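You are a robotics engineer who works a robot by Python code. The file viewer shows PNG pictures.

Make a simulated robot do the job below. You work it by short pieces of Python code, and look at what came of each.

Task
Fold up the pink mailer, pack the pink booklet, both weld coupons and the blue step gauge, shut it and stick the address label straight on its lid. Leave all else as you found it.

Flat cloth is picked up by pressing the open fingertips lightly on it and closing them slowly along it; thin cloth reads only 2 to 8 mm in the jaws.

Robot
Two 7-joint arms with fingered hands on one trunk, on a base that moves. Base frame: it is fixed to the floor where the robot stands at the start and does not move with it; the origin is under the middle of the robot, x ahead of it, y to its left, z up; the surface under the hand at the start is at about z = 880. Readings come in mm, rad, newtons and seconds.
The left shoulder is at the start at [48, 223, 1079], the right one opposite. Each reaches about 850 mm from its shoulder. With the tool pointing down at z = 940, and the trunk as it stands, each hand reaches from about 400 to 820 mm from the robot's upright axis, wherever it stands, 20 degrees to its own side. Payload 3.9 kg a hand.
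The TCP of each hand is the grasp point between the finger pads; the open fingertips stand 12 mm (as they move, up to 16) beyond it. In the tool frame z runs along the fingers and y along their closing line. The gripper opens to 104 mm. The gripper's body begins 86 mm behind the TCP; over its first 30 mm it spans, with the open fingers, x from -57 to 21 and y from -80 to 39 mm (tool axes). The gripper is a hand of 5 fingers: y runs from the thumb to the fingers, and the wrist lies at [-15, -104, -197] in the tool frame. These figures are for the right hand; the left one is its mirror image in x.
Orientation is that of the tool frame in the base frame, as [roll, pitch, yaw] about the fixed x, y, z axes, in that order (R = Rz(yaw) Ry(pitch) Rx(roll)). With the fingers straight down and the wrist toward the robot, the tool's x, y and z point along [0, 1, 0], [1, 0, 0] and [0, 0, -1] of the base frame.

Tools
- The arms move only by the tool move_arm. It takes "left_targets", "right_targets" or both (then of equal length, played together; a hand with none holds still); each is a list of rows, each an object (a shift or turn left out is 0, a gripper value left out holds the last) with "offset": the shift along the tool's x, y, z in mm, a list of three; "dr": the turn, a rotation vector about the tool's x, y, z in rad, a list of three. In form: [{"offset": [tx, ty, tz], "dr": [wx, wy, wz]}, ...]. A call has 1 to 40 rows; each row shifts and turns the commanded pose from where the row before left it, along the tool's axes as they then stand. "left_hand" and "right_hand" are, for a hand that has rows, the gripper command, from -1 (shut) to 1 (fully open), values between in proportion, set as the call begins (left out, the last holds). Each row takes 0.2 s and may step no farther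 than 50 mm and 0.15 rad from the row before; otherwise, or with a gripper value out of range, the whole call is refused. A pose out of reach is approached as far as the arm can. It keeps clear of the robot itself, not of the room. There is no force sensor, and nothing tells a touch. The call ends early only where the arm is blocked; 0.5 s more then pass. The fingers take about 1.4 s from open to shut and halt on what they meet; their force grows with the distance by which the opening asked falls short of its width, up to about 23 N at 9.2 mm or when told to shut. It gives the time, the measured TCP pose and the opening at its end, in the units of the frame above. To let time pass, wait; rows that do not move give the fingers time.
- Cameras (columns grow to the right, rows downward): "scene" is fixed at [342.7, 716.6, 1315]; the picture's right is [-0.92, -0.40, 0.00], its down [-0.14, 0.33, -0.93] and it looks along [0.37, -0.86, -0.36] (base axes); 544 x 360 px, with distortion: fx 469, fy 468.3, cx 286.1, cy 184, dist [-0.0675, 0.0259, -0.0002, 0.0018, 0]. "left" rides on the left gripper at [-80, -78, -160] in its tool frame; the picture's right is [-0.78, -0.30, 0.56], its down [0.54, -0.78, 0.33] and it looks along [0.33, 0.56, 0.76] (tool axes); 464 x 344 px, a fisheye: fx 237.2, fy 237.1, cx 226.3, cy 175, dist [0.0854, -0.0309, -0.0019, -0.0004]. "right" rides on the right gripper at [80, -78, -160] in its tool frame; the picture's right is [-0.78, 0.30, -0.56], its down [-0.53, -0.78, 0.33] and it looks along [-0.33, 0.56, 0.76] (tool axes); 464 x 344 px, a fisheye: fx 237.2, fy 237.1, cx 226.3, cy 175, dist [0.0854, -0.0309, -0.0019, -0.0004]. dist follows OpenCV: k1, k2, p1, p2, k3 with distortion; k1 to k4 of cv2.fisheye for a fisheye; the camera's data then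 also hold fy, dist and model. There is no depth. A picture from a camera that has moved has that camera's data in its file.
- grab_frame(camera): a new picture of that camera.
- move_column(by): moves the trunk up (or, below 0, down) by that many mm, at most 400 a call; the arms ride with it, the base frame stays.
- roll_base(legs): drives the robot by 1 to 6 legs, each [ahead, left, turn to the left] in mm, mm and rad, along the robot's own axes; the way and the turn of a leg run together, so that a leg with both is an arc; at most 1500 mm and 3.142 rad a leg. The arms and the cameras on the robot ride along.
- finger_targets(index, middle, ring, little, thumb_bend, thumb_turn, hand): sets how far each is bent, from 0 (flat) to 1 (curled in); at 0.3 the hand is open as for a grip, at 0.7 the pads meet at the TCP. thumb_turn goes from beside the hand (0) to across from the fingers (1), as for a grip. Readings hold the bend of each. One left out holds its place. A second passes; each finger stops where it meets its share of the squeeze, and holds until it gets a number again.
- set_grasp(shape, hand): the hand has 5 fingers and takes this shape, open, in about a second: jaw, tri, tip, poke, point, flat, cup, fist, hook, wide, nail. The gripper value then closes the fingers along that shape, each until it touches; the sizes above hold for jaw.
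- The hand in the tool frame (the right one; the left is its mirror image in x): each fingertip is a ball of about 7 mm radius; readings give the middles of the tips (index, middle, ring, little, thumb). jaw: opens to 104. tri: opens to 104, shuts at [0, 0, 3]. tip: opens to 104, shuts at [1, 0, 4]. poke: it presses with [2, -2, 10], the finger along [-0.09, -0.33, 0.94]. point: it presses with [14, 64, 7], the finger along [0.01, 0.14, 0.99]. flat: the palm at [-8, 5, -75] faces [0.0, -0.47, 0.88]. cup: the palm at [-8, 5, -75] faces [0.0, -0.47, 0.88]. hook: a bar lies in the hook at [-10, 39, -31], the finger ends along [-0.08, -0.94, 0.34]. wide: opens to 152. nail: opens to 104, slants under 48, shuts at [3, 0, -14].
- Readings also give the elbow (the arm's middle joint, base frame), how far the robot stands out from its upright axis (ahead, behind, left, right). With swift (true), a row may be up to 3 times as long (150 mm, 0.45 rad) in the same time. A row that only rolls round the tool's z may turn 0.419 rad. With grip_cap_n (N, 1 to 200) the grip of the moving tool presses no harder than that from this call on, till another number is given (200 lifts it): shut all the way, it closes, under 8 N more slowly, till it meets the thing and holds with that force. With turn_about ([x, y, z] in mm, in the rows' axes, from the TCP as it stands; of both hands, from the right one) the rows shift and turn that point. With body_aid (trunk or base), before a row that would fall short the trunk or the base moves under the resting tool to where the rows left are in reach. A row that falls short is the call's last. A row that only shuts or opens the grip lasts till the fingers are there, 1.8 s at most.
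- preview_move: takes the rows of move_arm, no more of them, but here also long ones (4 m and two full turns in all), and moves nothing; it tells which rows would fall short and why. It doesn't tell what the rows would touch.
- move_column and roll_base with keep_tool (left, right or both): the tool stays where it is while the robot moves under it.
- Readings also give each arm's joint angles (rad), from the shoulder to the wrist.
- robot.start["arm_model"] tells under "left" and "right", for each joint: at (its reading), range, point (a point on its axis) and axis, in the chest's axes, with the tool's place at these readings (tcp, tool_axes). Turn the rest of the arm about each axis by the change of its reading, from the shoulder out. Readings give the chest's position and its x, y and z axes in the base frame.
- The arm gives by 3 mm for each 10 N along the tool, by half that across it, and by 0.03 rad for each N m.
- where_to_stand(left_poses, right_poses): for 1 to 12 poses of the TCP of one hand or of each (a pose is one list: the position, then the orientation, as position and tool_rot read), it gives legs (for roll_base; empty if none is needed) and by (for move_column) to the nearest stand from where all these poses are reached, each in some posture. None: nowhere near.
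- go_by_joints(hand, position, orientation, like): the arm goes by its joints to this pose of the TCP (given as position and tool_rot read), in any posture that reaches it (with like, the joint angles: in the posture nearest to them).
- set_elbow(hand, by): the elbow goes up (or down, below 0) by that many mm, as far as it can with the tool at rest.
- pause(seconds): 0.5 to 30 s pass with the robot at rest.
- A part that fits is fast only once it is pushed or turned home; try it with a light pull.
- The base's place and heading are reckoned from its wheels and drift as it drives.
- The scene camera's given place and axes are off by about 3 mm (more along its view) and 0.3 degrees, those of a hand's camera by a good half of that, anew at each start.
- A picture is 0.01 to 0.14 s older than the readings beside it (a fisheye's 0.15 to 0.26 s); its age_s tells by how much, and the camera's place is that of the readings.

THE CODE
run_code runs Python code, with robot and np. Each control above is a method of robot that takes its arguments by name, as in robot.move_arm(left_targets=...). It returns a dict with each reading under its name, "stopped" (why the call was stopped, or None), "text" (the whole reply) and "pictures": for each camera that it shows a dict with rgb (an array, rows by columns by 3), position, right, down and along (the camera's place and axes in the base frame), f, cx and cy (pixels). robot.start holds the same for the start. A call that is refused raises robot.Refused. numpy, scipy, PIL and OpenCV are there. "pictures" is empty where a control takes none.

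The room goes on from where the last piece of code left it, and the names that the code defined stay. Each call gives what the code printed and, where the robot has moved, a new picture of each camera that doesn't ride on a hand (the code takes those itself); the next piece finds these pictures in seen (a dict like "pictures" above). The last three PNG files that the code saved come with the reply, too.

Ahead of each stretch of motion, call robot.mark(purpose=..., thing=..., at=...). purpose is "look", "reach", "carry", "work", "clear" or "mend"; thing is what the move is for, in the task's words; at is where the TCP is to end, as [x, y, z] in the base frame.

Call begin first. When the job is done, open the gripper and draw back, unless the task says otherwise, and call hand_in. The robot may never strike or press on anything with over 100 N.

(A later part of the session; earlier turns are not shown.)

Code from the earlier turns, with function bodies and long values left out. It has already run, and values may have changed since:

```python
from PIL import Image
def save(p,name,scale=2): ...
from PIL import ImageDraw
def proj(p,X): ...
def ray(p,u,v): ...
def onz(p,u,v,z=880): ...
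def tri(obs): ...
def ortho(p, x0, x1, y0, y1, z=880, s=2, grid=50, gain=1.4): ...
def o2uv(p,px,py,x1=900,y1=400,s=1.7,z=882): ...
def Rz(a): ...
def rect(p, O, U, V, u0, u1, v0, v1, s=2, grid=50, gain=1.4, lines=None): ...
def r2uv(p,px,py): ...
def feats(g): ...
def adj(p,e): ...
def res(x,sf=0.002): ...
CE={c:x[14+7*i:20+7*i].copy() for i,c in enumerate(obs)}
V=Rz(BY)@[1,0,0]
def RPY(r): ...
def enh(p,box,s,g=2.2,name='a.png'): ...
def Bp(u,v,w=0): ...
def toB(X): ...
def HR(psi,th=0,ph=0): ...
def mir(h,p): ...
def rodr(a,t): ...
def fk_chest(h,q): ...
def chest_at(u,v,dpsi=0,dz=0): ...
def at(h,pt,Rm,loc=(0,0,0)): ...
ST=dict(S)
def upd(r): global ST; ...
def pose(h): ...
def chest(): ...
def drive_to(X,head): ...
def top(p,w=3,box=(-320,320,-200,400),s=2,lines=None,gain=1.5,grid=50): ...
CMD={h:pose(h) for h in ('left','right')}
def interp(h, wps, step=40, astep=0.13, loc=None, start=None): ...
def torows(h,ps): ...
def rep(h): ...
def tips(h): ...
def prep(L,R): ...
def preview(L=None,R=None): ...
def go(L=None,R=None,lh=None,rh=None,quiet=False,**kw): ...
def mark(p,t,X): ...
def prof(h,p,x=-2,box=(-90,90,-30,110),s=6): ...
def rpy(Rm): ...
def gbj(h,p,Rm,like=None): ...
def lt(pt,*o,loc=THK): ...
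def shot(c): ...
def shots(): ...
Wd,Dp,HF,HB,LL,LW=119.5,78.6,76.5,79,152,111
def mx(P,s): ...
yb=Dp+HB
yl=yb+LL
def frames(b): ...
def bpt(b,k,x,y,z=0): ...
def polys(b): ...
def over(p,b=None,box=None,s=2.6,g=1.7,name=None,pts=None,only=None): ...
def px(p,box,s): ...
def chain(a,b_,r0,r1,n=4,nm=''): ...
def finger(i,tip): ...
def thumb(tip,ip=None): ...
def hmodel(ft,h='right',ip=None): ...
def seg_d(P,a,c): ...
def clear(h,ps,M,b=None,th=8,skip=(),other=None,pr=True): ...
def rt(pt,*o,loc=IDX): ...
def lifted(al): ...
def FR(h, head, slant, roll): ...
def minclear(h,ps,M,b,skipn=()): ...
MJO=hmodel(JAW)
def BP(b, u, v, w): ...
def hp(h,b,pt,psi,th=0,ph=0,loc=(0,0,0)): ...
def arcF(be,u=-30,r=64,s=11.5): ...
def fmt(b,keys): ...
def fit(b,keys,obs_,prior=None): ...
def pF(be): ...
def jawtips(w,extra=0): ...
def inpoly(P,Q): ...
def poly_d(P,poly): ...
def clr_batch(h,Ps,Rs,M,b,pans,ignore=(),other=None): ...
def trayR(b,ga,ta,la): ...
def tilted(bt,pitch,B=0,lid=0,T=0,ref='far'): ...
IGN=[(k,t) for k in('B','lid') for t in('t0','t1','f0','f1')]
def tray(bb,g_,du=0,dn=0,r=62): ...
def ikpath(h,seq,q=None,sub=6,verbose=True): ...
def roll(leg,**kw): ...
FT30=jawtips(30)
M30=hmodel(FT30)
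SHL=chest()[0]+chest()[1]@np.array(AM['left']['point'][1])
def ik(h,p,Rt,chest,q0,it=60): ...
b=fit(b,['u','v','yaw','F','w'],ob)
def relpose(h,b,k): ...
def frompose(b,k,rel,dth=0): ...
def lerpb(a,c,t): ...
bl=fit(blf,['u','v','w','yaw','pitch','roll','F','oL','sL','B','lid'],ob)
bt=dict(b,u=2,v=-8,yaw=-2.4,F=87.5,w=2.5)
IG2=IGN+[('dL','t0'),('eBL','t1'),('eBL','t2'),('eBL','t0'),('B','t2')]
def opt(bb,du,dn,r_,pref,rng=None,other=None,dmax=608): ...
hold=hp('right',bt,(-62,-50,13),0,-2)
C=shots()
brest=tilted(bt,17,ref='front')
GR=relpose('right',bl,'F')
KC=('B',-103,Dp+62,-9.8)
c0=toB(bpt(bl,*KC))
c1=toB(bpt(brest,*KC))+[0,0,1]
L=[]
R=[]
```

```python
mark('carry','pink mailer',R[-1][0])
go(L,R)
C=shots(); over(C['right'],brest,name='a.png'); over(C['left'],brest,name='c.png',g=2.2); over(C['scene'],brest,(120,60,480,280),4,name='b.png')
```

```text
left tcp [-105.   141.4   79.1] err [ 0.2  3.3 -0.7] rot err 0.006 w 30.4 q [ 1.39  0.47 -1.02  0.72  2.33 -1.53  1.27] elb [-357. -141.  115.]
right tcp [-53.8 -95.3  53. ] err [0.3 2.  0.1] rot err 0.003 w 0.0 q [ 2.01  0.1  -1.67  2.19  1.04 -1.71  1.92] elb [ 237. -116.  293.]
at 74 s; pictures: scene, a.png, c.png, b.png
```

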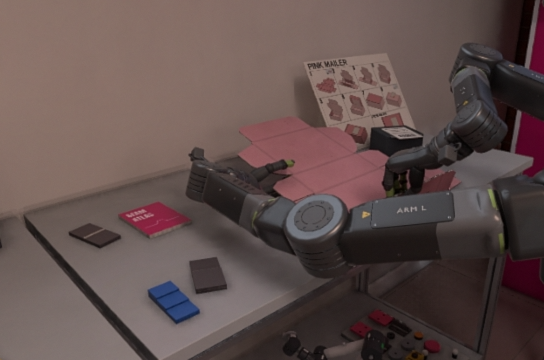

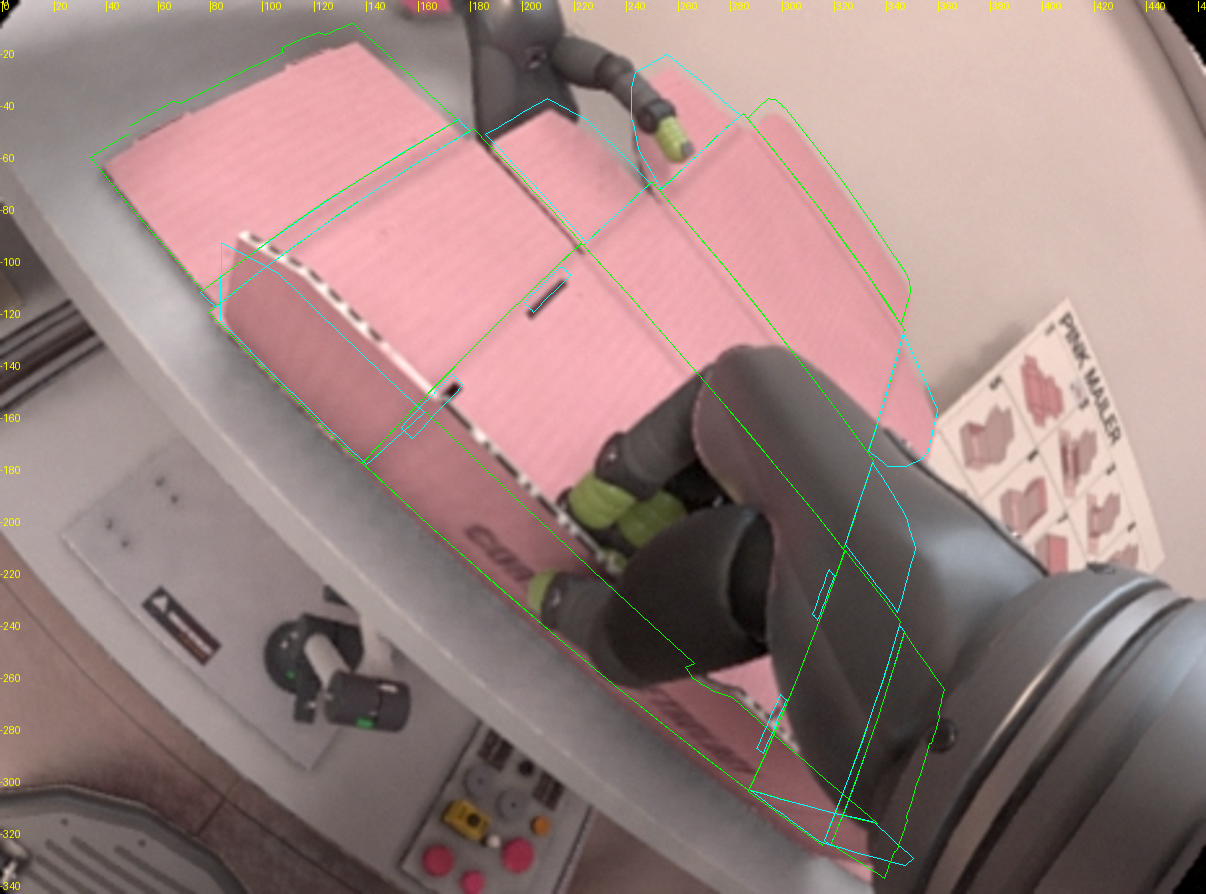

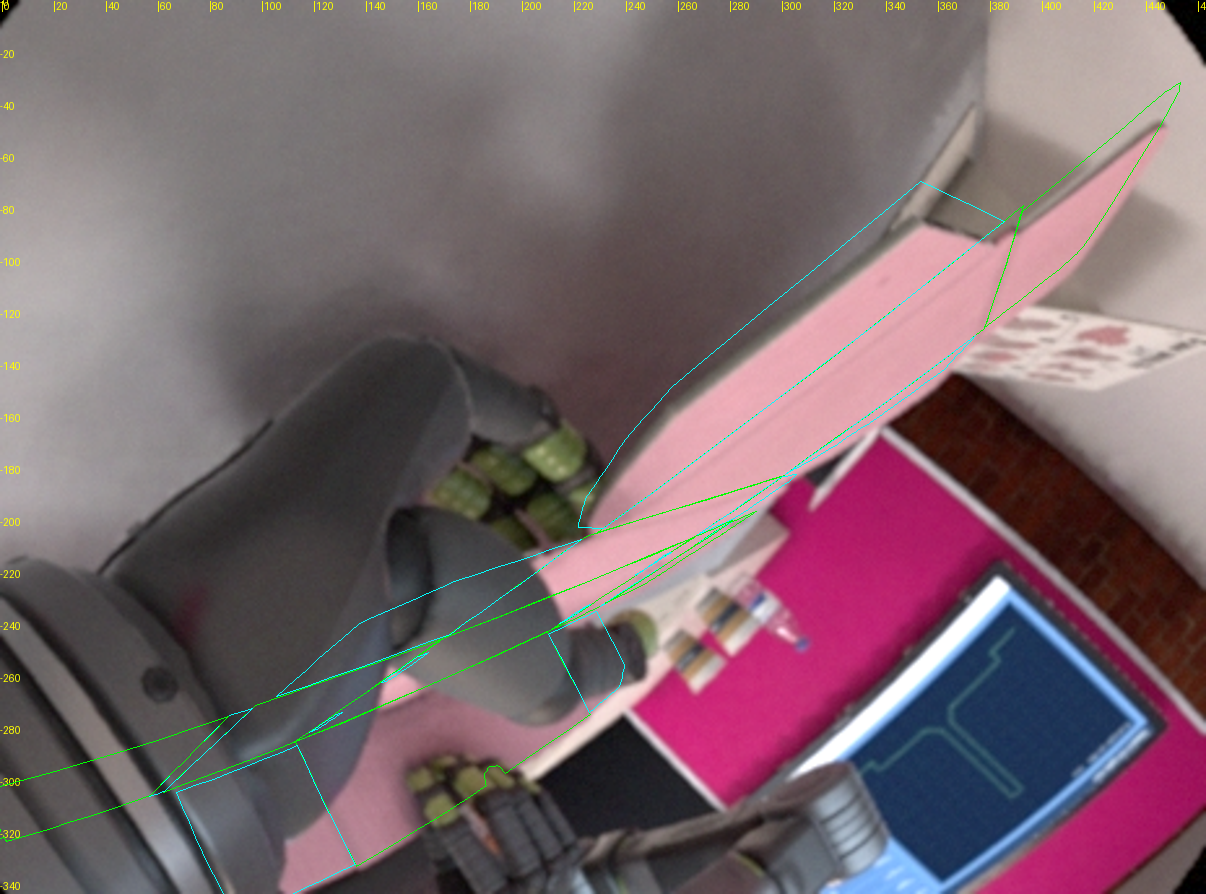

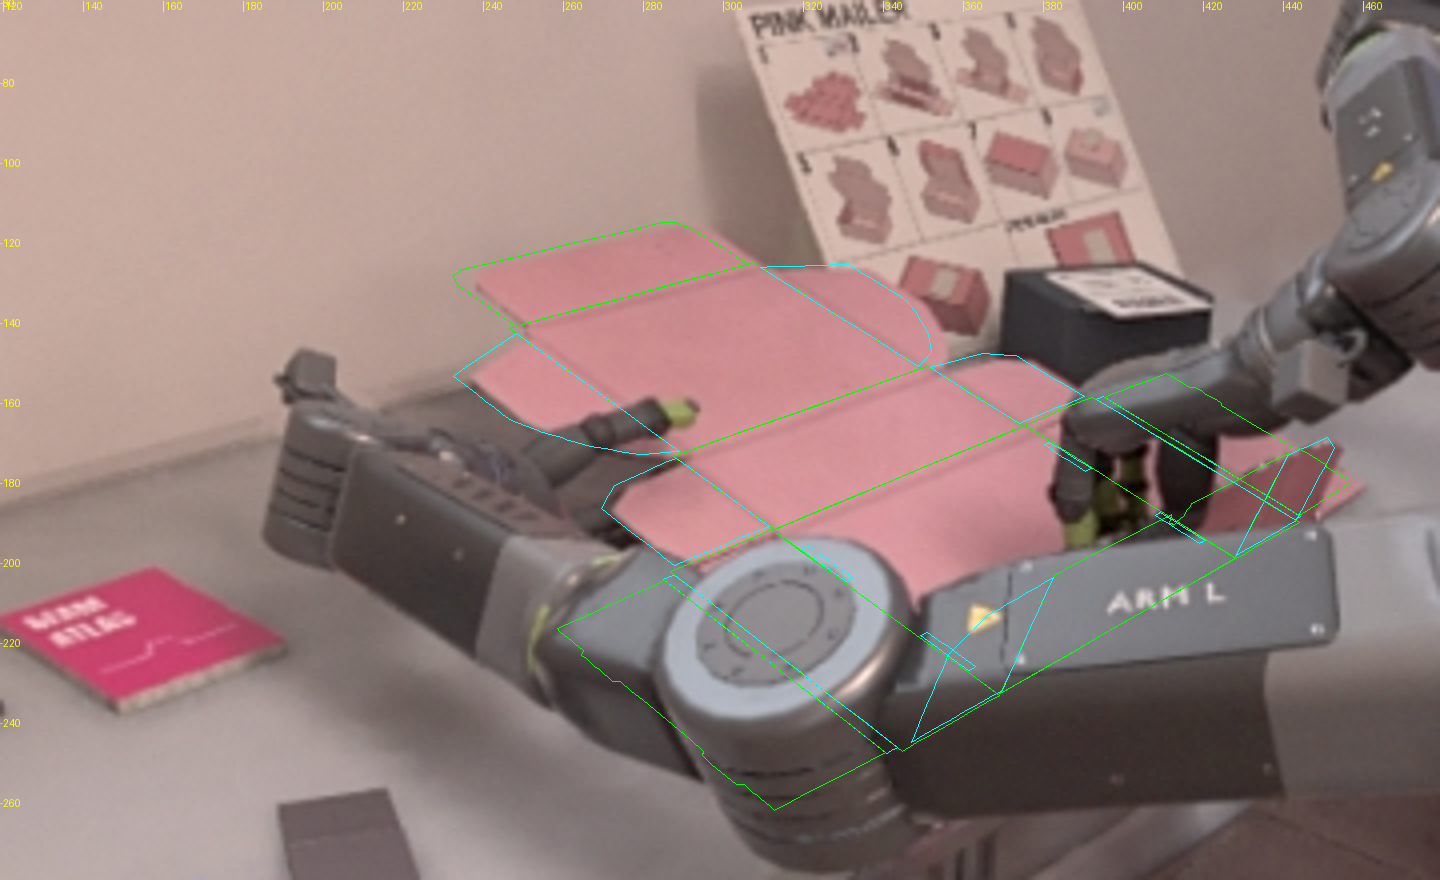

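```python
g=px(C['right'],(0,0),2.6); l=px(C['left'],(0,0),2.6); f=px(C['scene'],(120,60),4)
ob=[g('base',-115,58,565,283),g('base',-115,26,529,318),g('eFL',-192,-Dp-58,243,238),g('eBL',-192,Dp+3.5,487,141),g('eBL',-192,Dp+60,552,110),g('base',-Wd,Dp,583,252),g('B',-111,yb,659,200),g('F',-118,-Dp-HF,441,398),
 l('dL',-179,280,922,220),l('lid',-106,yl,994,243),f('dL',-179,280,474,381),f('iR',282,-73,1362,487),f('lid',106,yl,775,265)]
br=fit(brest,['u','v','w','yaw','pitch','roll','F','B','lid'],ob)
print(toB(bpt(br,'base',-119,-Dp)),toB(bpt(br,'base',119,-Dp)))
Fm=frames(br); P,Rm=pose('left'); print('left tips in B',((P+np.array(ST['left_fingertips'])@Rm.T-Fm['B'][1])@Fm['B'][0]).round())
```

```text
{'u': 3.9, 'v': -19.0, 'w': 22.0, 'yaw': -4.7, 'pitch': 18.3, 'roll': 0.6, 'F': 98.1, 'B': -1.8, 'lid': 1.0} res [[0.7, -0.4], [-0.6, 0.4], [-0.9, -0.6], [0.9, 0.7], [0.3, -0.8], [0.3, 0.8], [1.9, 1.3], [0.4, -0.2], [-3.2, 0.3], [5.0, -1.2], [-0.8, -1.9], [2.4, 2.9], [-0.9, 0.6]]
[-120.8629528   -84.05613011   -1.5051297 ] [ 116.39093689 -102.74989326   -3.77119402]
left tips in B [[-110.  166.  -11.]
 [-112.  150.  -12.]
 [-118.  135.  -14.]
 [-129.  120.  -22.]
 [-127.  160.   30.]]
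at 74 s; pictures: none, as the robot has not moved
```

```python
print(CE)
ims=[]
for h in ('left','right'):
    r=robot.grab_frame(camera=h); upd(r); raw=r['pictures'][h]; P,Rm=pose(h); X=P+np.array(ST[h+'_fingertips'])@Rm.T
    print(h,'cam in tool',(Rm.T@(raw['position']-P)).round(1),(Rm.T@np.stack([raw['right'],raw['down'],raw['along']],1)).T.round(3))
    box=(170,150,290,270); s=7; im=enh(raw,box,s,2.0,None); d=ImageDraw.Draw(im)
    for q_,col in ((raw,(255,0,0)),(adj(raw,CE[h]),(0,255,255))):
        for x_ in X:
            c=proj(q_,x_)[0]; rr=7.5/np.linalg.norm(x_-raw['position'])*237*s; c=(c-box[:2]+.5)*s
            d.ellipse([c[0]-rr,c[1]-rr,c[0]+rr,c[1]+rr],outline=col)
    ims.append(im)
W_=Image.new('RGB',(1680,840)); W_.paste(ims[0],(0,0)); W_.paste(ims[1],(840,0)); W_.save('a.png')
```

```text
{'scene': array([-1.09489010e+00,  1.28873174e+00,  6.15302420e+00, -7.15739592e-03,
       -7.43925616e-03,  1.63955300e-03]), 'left': array([-5.35010673e-01,  1.42696427e+00,  2.65232201e+00, -3.57856578e-03,
       -1.71812978e-03,  1.24890686e-03]), 'right': array([ 1.71145910e+00,  1.58605327e-01, -2.17606158e+00, -9.10521008e-05,
        6.06168346e-03,  5.30852172e-04])}
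left cam in tool [ -80.4  -79.8 -159.7] [[-0.777 -0.295  0.557]
 [ 0.534 -0.777  0.333]
 [ 0.335  0.556  0.761]]
right cam in tool [  80.6  -77.8 -159.1] [[-0.776  0.296 -0.557]
 [-0.535 -0.777  0.332]
 [-0.335  0.555  0.761]]
at 74 s; pictures: a.png
```

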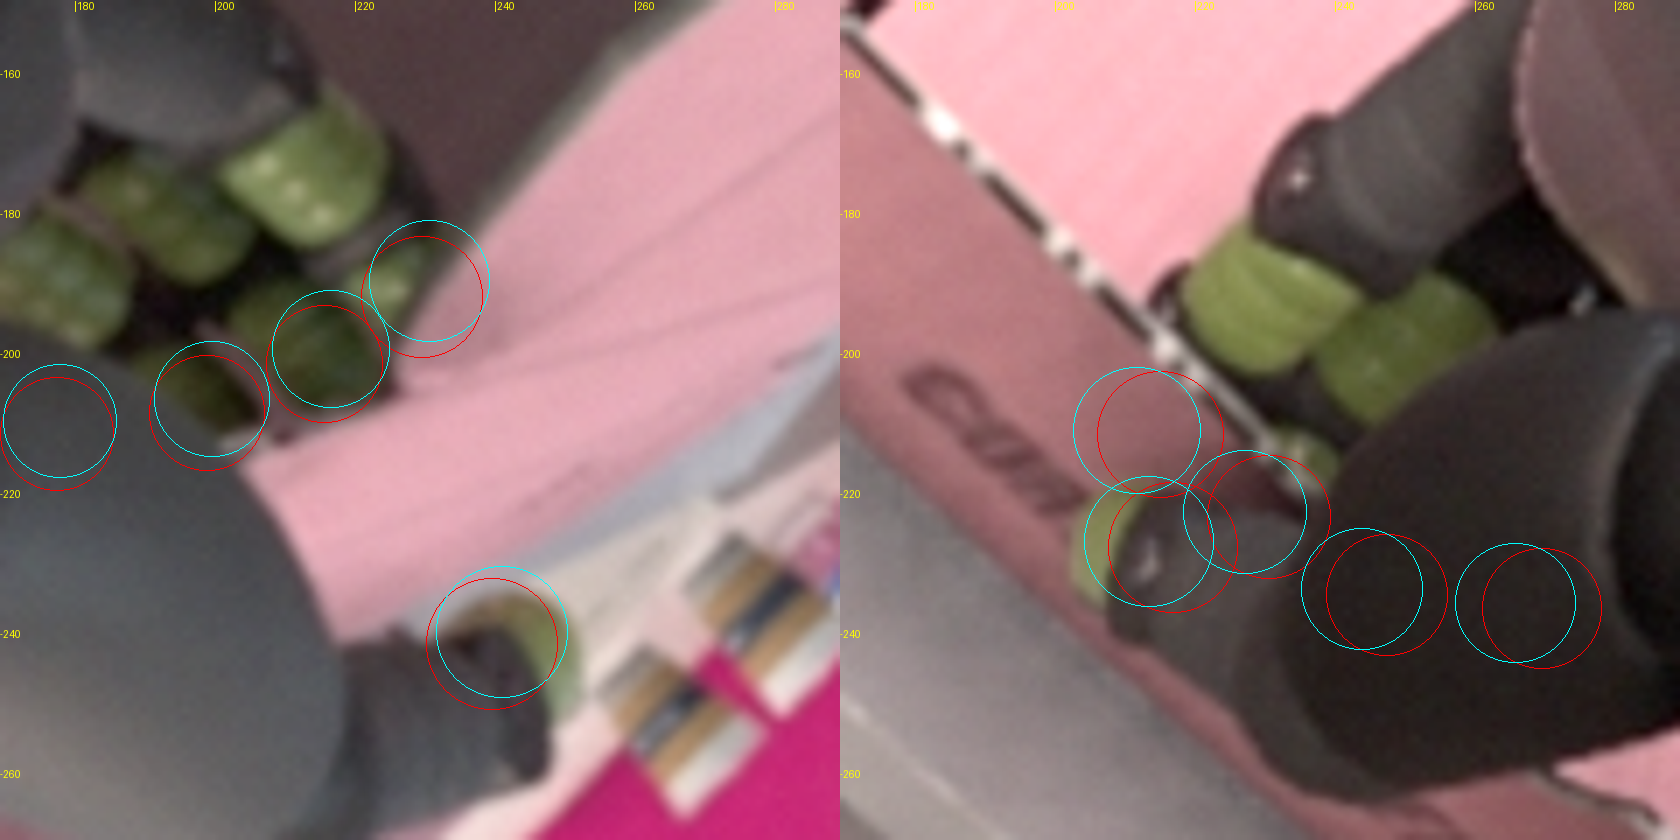

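```python
CE['left']=np.array([-0.5,0.3,1.5,-0.001,-0.003,0.001])
C=shots()
g=px(C['right'],(0,0),2.6); l=px(C['left'],(0,0),2.6); f=px(C['scene'],(120,60),4)
ob=[(C[o[0]['name']],)+o[1:] for o in ob]
br=fit(brest,['u','v','w','yaw','pitch','roll','F','B','lid'],ob)
fe=toB(bpt(br,'base',0,-Dp)); print(fe)
bt=dict(b,u=fe[0]-Dp*np.sin(np.radians(br['yaw'])),v=fe[1]+Dp,yaw=br['yaw'],F=87.5,w=2.5); print(fmt(bt,['u','v','yaw']))
MID=(-11,59,4)
def holdp(bb,th,dz): return bpt(bb,'base',-48,-4,7.8)+[0,0,dz]-HR(bt['yaw'],th)@np.array(MID),HR(bt['yaw'],th)
for t in np.linspace(0,1,5):
    bb=tilted(bt,17*(1-t),55*t,ref='front'); print(toB(holdp(bb,13-15*t,0)[0]).round(),clear('right',holdp(bb,13-15*t,0),MJO,bb,th=4))
```

```text
{'u': 3.9, 'v': -17.6, 'w': 21.6, 'yaw': -4.7, 'pitch': 17.9, 'roll': 0.5, 'F': 96.7, 'B': -1.0, 'lid': 0.4} res [[0.7, -0.5], [-0.5, 0.1], [-0.7, -0.7], [1.1, 1.0], [0.5, -0.6], [0.2, 0.8], [1.9, 1.2], [0.0, -0.2], [-3.3, 0.3], [4.8, -1.0], [-1.2, -1.8], [2.0, 2.8], [-1.2, 0.7]]
[ -2.23478695 -92.11278132  -2.5919514 ]
{'u': 4.2, 'v': -13.5, 'yaw': -4.7}
[-60. -76.  22.] ['base/t1 1', 'base/t0 2']
[-60. -75.  21.] ['base/t1 1', 'base/t0 2']
[-60. -74.  20.] ['base/t1 1', 'base/t0 2']
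[-60. -72.  18.] ['base/t1 1', 'base/t0 2']
[-60. -71.  16.] ['base/t1 1', 'base/t0 2', 'table/t1 3']
at 74 s; pictures: none, as the robot has not moved
```

```python
bb=tilted(bt,17.5,ref='front')
R=[CMD['right'],(CMD['right'][0]+3*V,CMD['right'][1])]+interp('right',[holdp(bb,13,14),holdp(bb,13,2)],step=14)
mark('reach','pink mailer floor',R[-1][0])
go(R=R,rh=1); print(ST['right_fingertips'],tips('right').round())
C=shots(); over(C['right'],bb,name='a.png')
L=[];R=[]
for t in np.linspace(0,1,8)[1:]:
    bb=tilted(bt,17*(1-t),57*t,ref='front')
    L.append(tray(bb,(10+10*t,20,-2),-6*(1-t),0,62+7*(1-t))); R.append(holdp(bb,13-15*t,-7.5*t))
    print(clear('left',L[-1],M30,bb,th=3))
```

```text
right tcp [-58.5 -73.6  25.8] err [1.7 3.  0.8] rot err 0.004 w 101.0 q [ 1.94  0.03 -1.76  2.11  0.95 -1.78  2.14] elb [ 217. -111.  275.]
[[6.5, 58.5, 3.9], [-11.4, 59.3, 3.9], [-26.7, 58.2, -0.6], [-42.7, 56.7, -19.2], [0.5, -60.0, 2.0]] [[ -60.  -15.   35.]
 [ -42.  -16.   35.]
 [ -27.  -19.   39.]
 [ -12.  -26.   57.]
 [ -64. -131.   10.]]
['B/t1 -0', 'B/t0 1', 'lid/t0 -0', 'dL/t0 1']
['B/t1 0', 'B/t0 1', 'lid/t0 -0', 'dL/t0 2']
['B/t1 0', 'B/t0 0', 'lid/t0 -0']
['B/t0 -0', 'B/t1 -0', 'lid/t0 -0']
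['B/t0 -0', 'B/t1 -0', 'lid/t0 -0']
['B/t0 -0', 'B/t1 -0', 'lid/t0 -0']
['B/t0 -0', 'B/t1 0', 'lid/t0 -0']
at 77 s; pictures: scene, a.png
```

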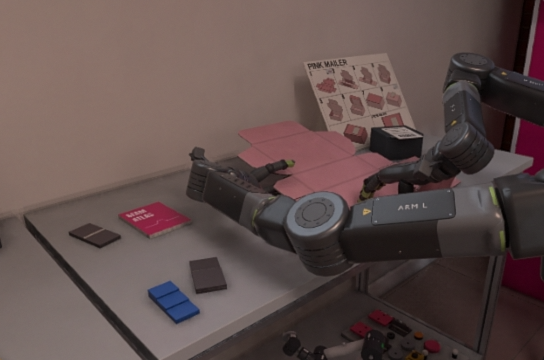

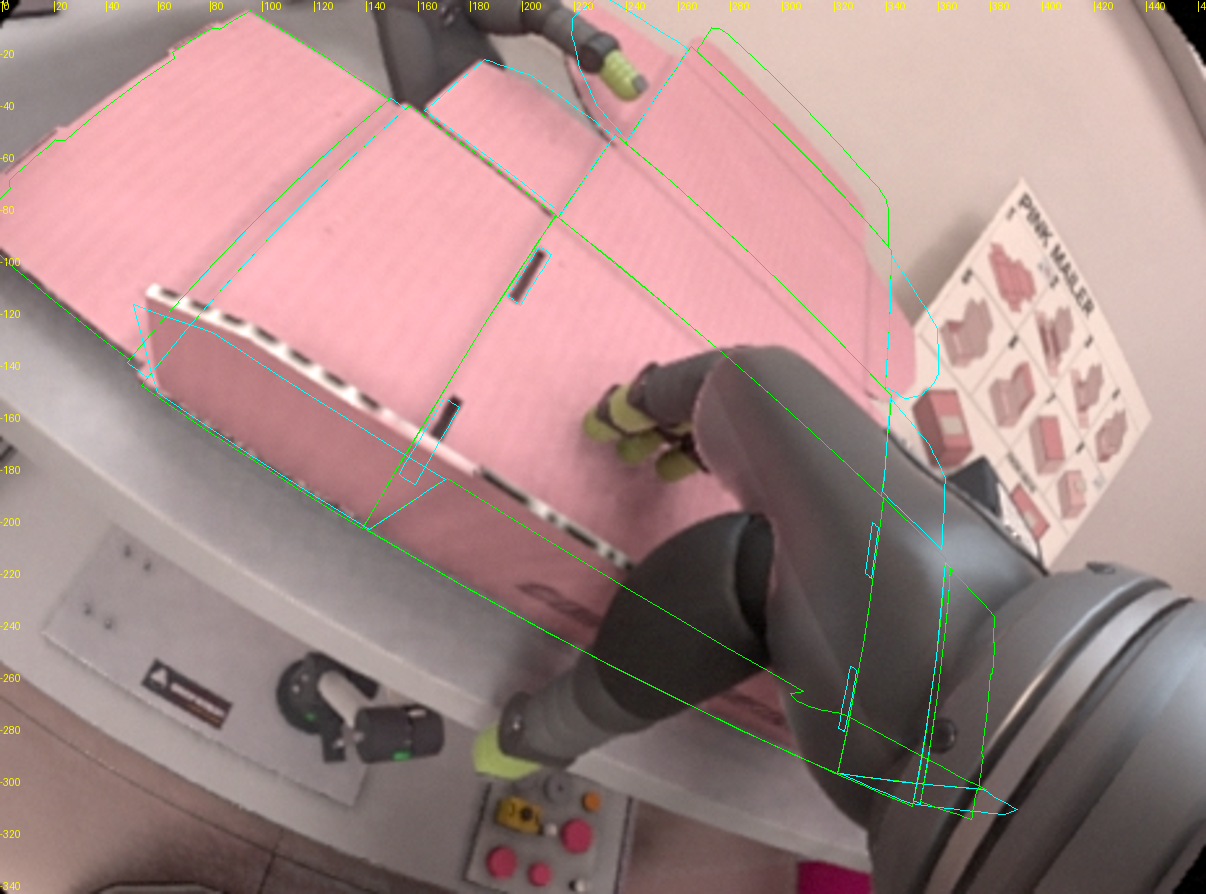

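```python
mark('work','pink mailer back wall',L[-1][0])
go(L,R); print(tips('right').round())
bb=dict(bt,B=57)
C=shots(); over(C['right'],bb,name='a.png'); over(C['left'],bb,name='c.png',g=2.2); over(C['scene'],bb,(120,20,480,280),4,name='b.png')
```

```text
left tcp [-100.   110.    70.9] err [-1.5  2.1 -0.5] rot err 0.005 w 30.0 q [ 1.34  0.58 -1.    1.    2.21 -1.34  0.73] elb [-388. -161.  109.]
right tcp [-58.2 -70.6  15. ] err [1.6 0.6 6.1] rot err 0.03 w 101.1 q [ 1.89  0.11 -1.68  2.    1.11 -1.66  1.96] elb [ 240. -109.  255.]
[[ -60.  -12.   11.]
 [ -42.  -12.   11.]
 [ -27.  -15.   15.]
 [ -11.  -18.   34.]
 [ -62. -130.   15.]]
at 79 s; pictures: scene, a.png, c.png, b.png
```

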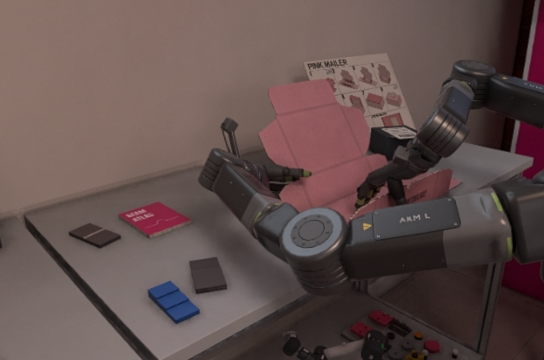

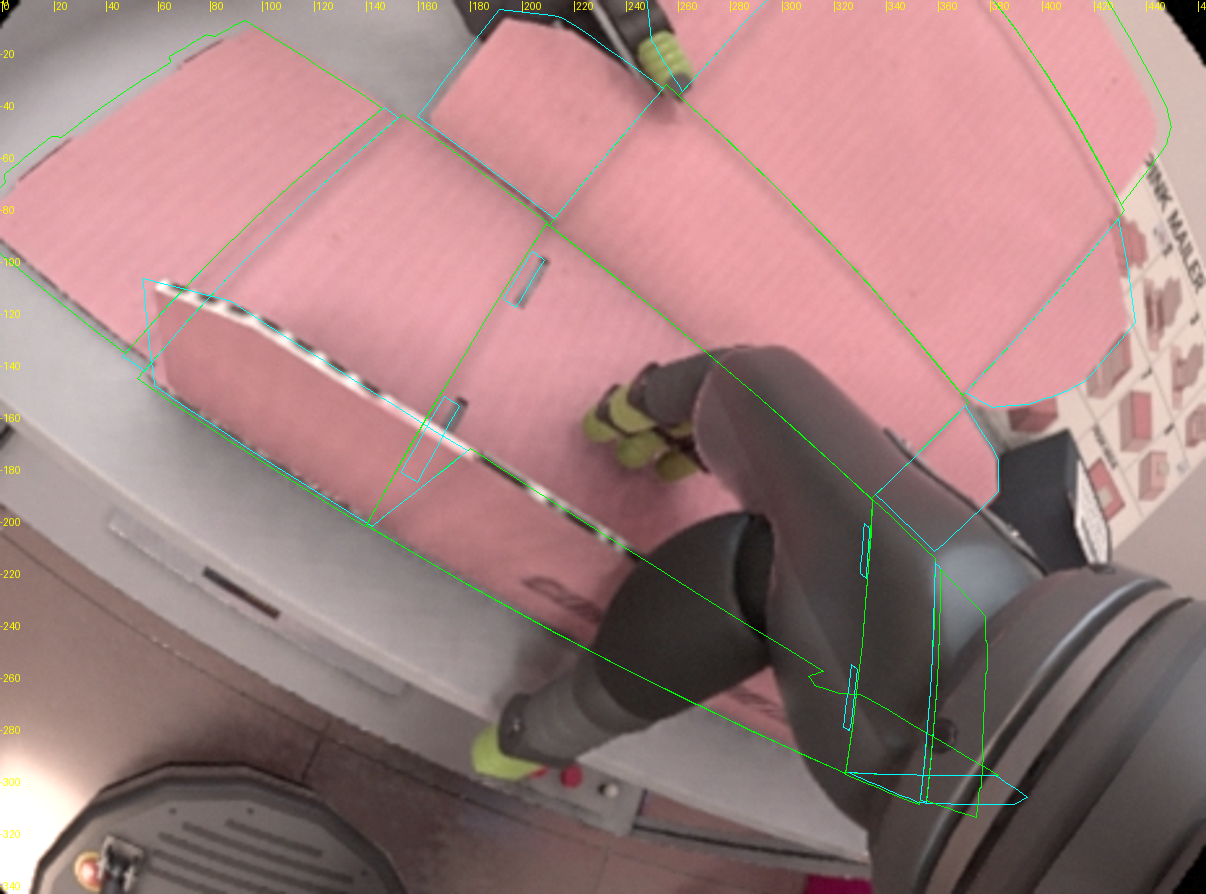

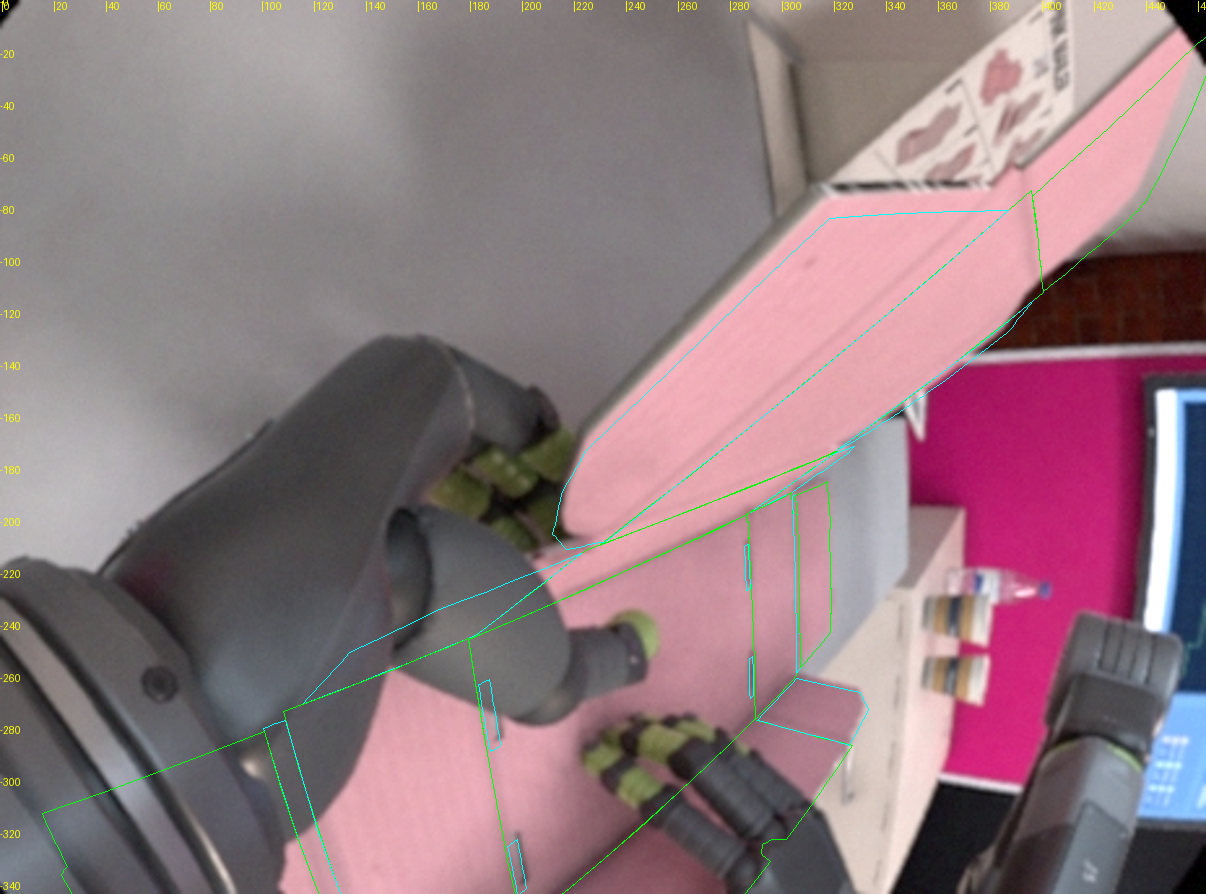

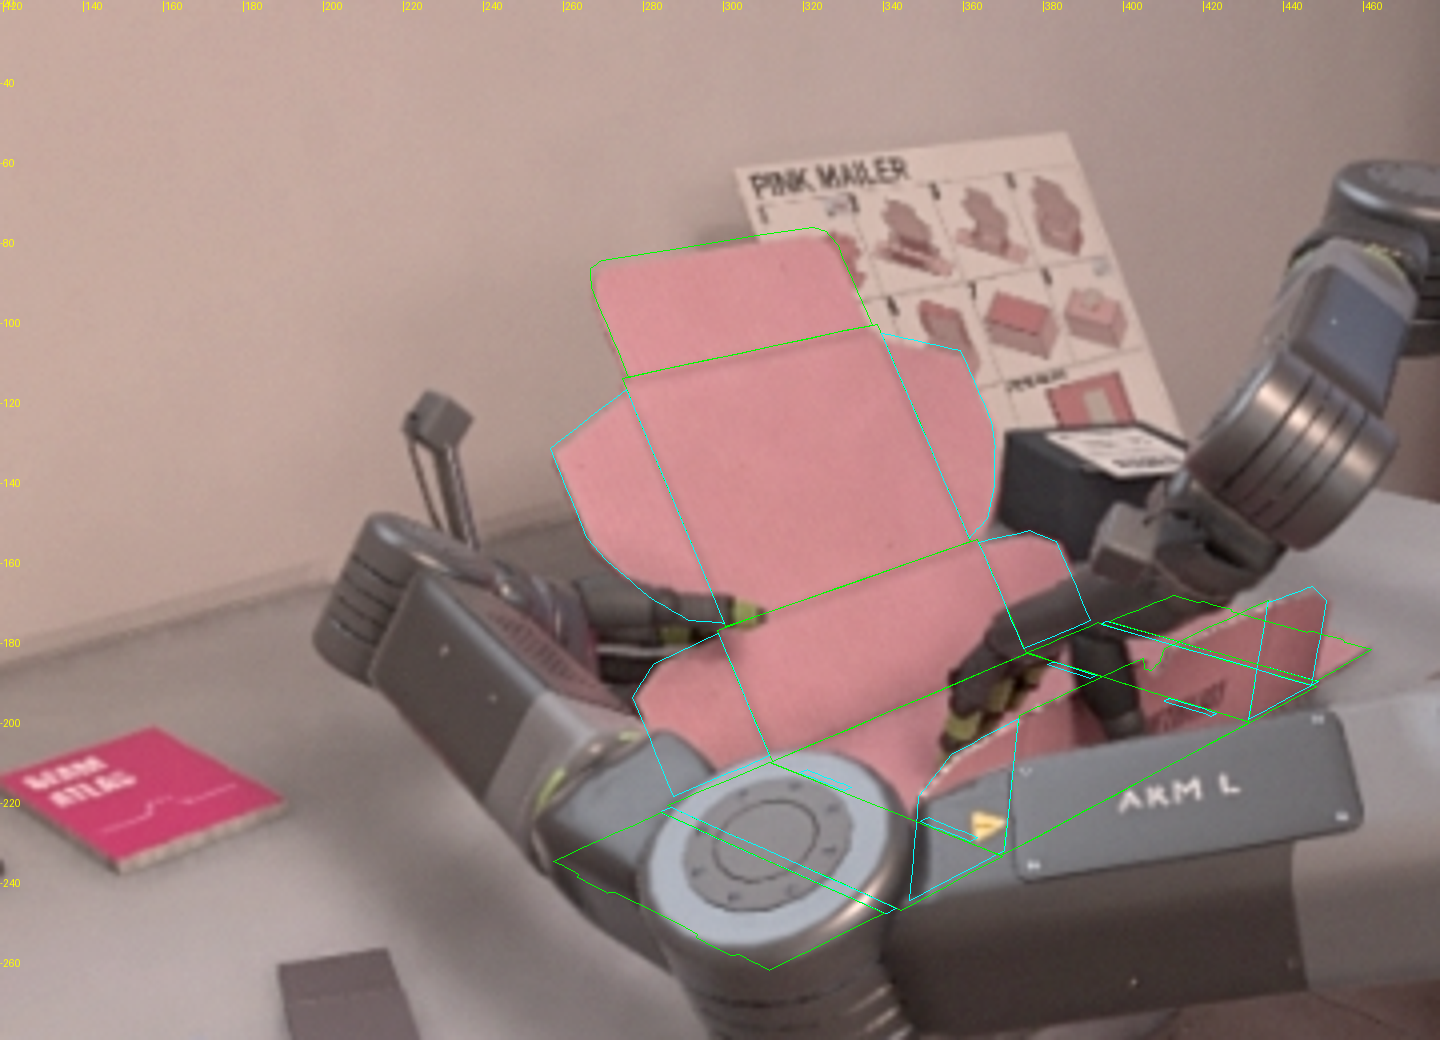

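```python
bt.update(u=6,v=-13)
def pB(be): return tray(dict(bt,B=be),(20,np.interp(be,[57,135],[20,28]),-2))
L=[pB(be) for be in (65,73,81,89,97,105,113,121,128,133,137)]
R=[holdp(bt,-2.5,-9)]
R=[(CMD['right'][0]+[0,0,-1.5],CMD['right'][1])]
for be in (113,128,137): print(clear('left',pB(be),M30,dict(bt,B=be,lid=min(0,122-be)),th=6,other=(pose('right'),MJO)))
preview(L,R)
mark('work','pink mailer back wall',L[-1][0])
go(L,R)
bb=dict(bt,B=134,lid=-10)
C=shots(); over(C['right'],bb,name='a.png'); over(C['left'],bb,name='c.png',g=2.2); over(C['scene'],bb,(200,20,544,280),4,name='b.png')
```

```text
['B/t0 -0', 'B/t1 0', 'lid/t0 -0', 'eBL/t2 5']
['B/t0 -0', 'B/t1 0', 'lid/t0 -0', 'eBL/t2 5']
['B/t0 -0', 'B/t1 -0', 'lid/t0 -0', 'eBL/t2 5']
11 rows: every row is in reach
left fingertips at the last pose, as now bent (base frame): [[624.0, -173.0, 943.0], [637.0, -172.0, 932.0], [653.0, -170.0, 925.0], [671.0, -162.0, 923.0], [608.0, -142.0, 915.0]]
right fingertips at the last pose, as now bent (base frame): [[580.0, -192.0, 883.0], [575.0, -208.0, 882.0], [569.0, -223.0, 886.0], [561.0, -238.0, 905.0], [469.0, -154.0, 889.0]]
left tcp [-110.7   17.2   52.9] err [-3.8  3.3  2.8] rot err 0.013 w 31.5 q [ 0.77  0.8  -0.55  1.7   2.18 -0.88 -0.44] elb [-455. -277.   20.]
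right tcp [-58.5 -70.6  14.6] err [1.3 0.6 7.2] rot err 0.037 w 100.9 q [ 1.88  0.11 -1.68  2.    1.1  -1.66  1.96] elb [ 240. -106.  256.]
at 82 s; pictures: scene, a.png, c.png, b.png
```

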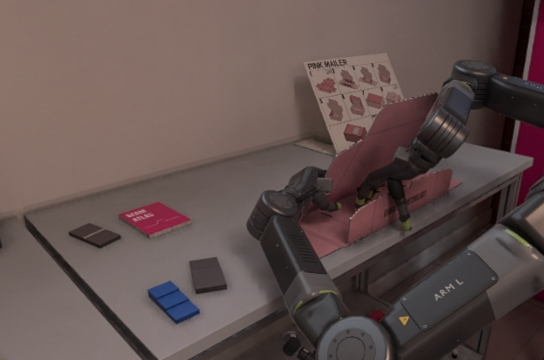

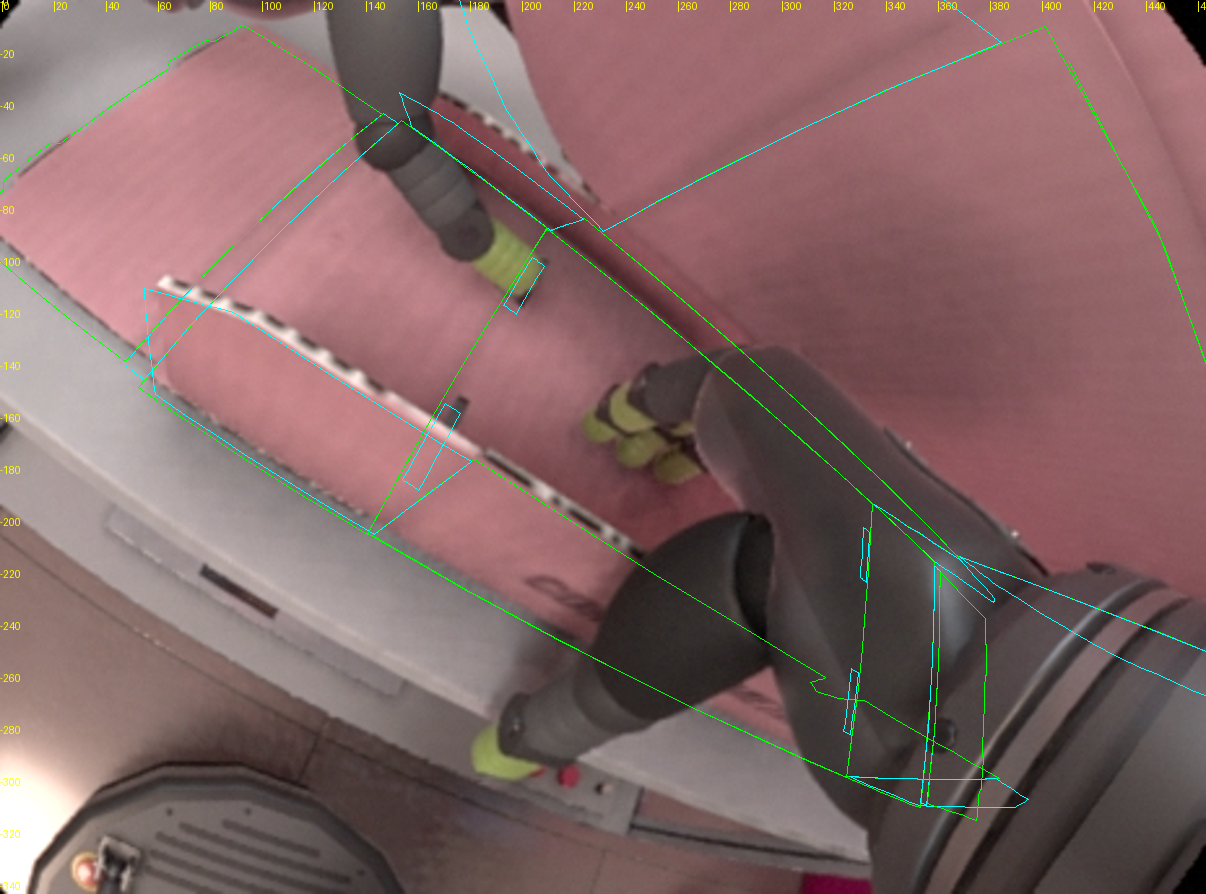

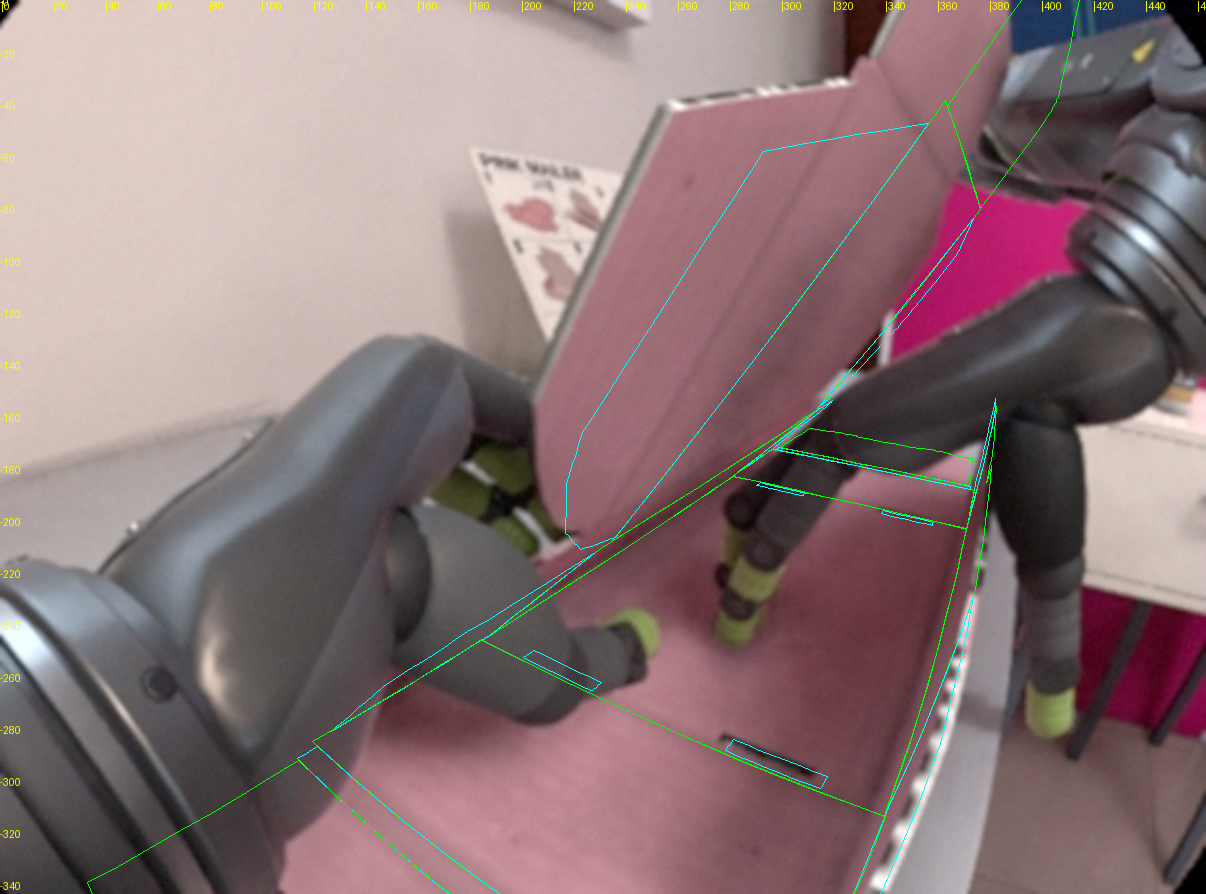

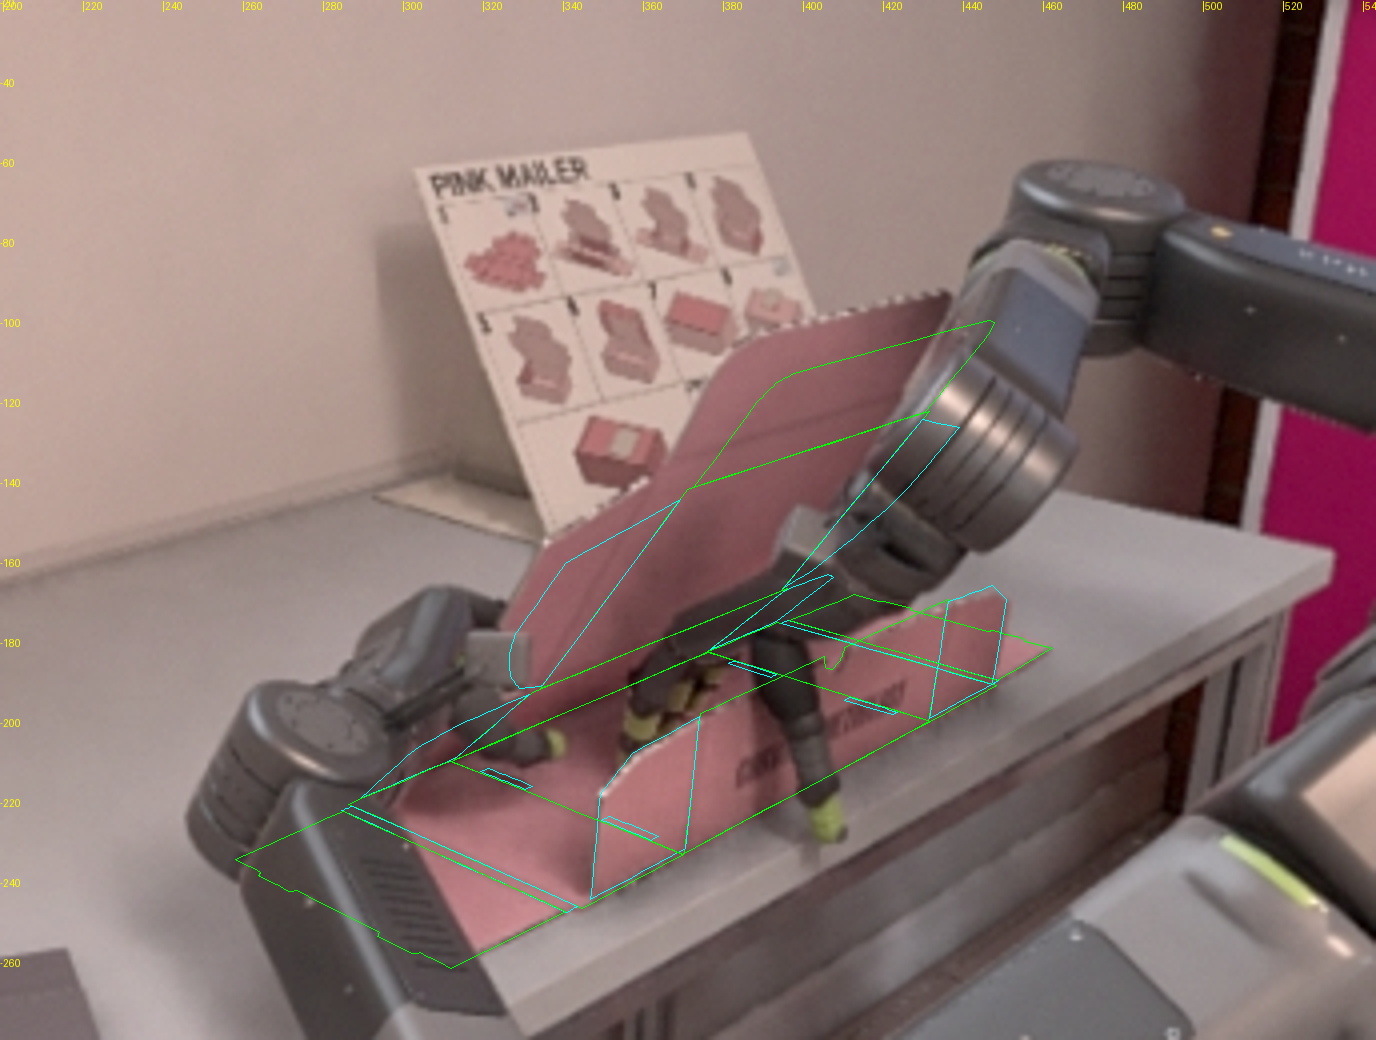

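```python
g=px(C['right'],(0,0),2.6); l=px(C['left'],(0,0),2.6); f=px(C['scene'],(200,20),4)
ob=[g('base',-115,-26,464,399),g('B',-115,yb,606,210),l('base',-115,-26,724,738),l('base',-115,-58,818,780),l('lid',-111,yl,865,62),l('dL',-179,280,668,106),f('dL',-179,280,548,543),f('lid',-111,yl,650,478)]
bb=fit(bb,['u','v','B','lid'],ob)
Fm=frames(bb); P,Rm=pose('left'); print('left tips in B',((P+np.array(ST['left_fingertips'])@Rm.T-Fm['B'][1])@Fm['B'][0]).round(1),ST['left_fingertips'])
over(C['right'],bb,(120,0,300,130),7,name='a.png')
```

```text
{'u': 7.5, 'v': -9.4, 'B': 131.4, 'lid': -12.2} res [[-1.4, 1.4], [-0.5, 0.9], [-1.2, 0.2], [-1.5, -1.6], [1.5, 0.3], [-0.6, -0.5], [-1.4, -1.0], [2.6, -3.7]]
left tips in B [[-103.9  161.3   -7.3]
 [-110.4  144.3   -7. ]
 [-119.4  131.8  -10.8]
 [-132.7  120.5  -20. ]
 [-127.5  156.7   35.2]] [[-6.5, 25.3, 3.3], [11.5, 22.8, 4.0], [26.6, 22.6, -0.7], [42.8, 25.4, -11.7], [0.3, -23.1, 3.4]]
at 82 s; pictures: a.png
```

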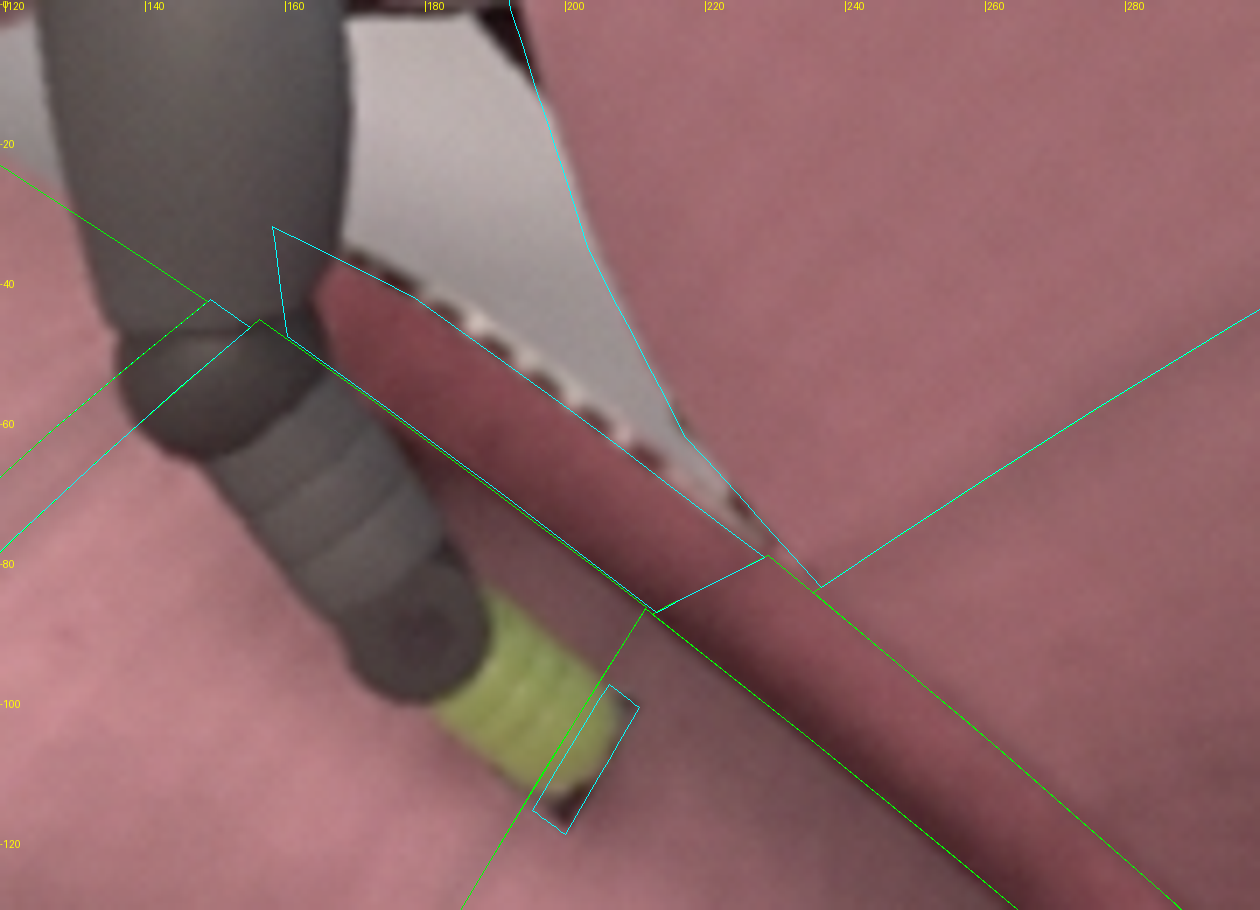

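```python
print(tips('left')[4], toB(pB(142)[0]+pB(142)[1]@[0,-23,3]))
L=[pB(be) for be in (142,142,134,126,118,110,102,94,86,79)]
go(L)
bb=dict(bt,u=7,v=-10.5,B=88,lid=-8)
C=shots(); over(C['right'],bb,name='a.png'); over(C['left'],bb,name='c.png',g=2.2); over(C['scene'],bb,(200,20,544,280),4,name='b.png')
```

```text
[-119.54639873    1.66551616   37.82672524] [-116.36004544   -4.31213031   28.69589313]
left tcp [-101.3   82.7   79.1] err [-1.6  1.7 -0.2] rot err 0.006 w 30.7 q [ 1.22  0.68 -0.89  1.27  2.17 -1.17  0.49] elb [-419. -188.   87.]
at 85 s; pictures: scene, a.png, c.png, b.png
```

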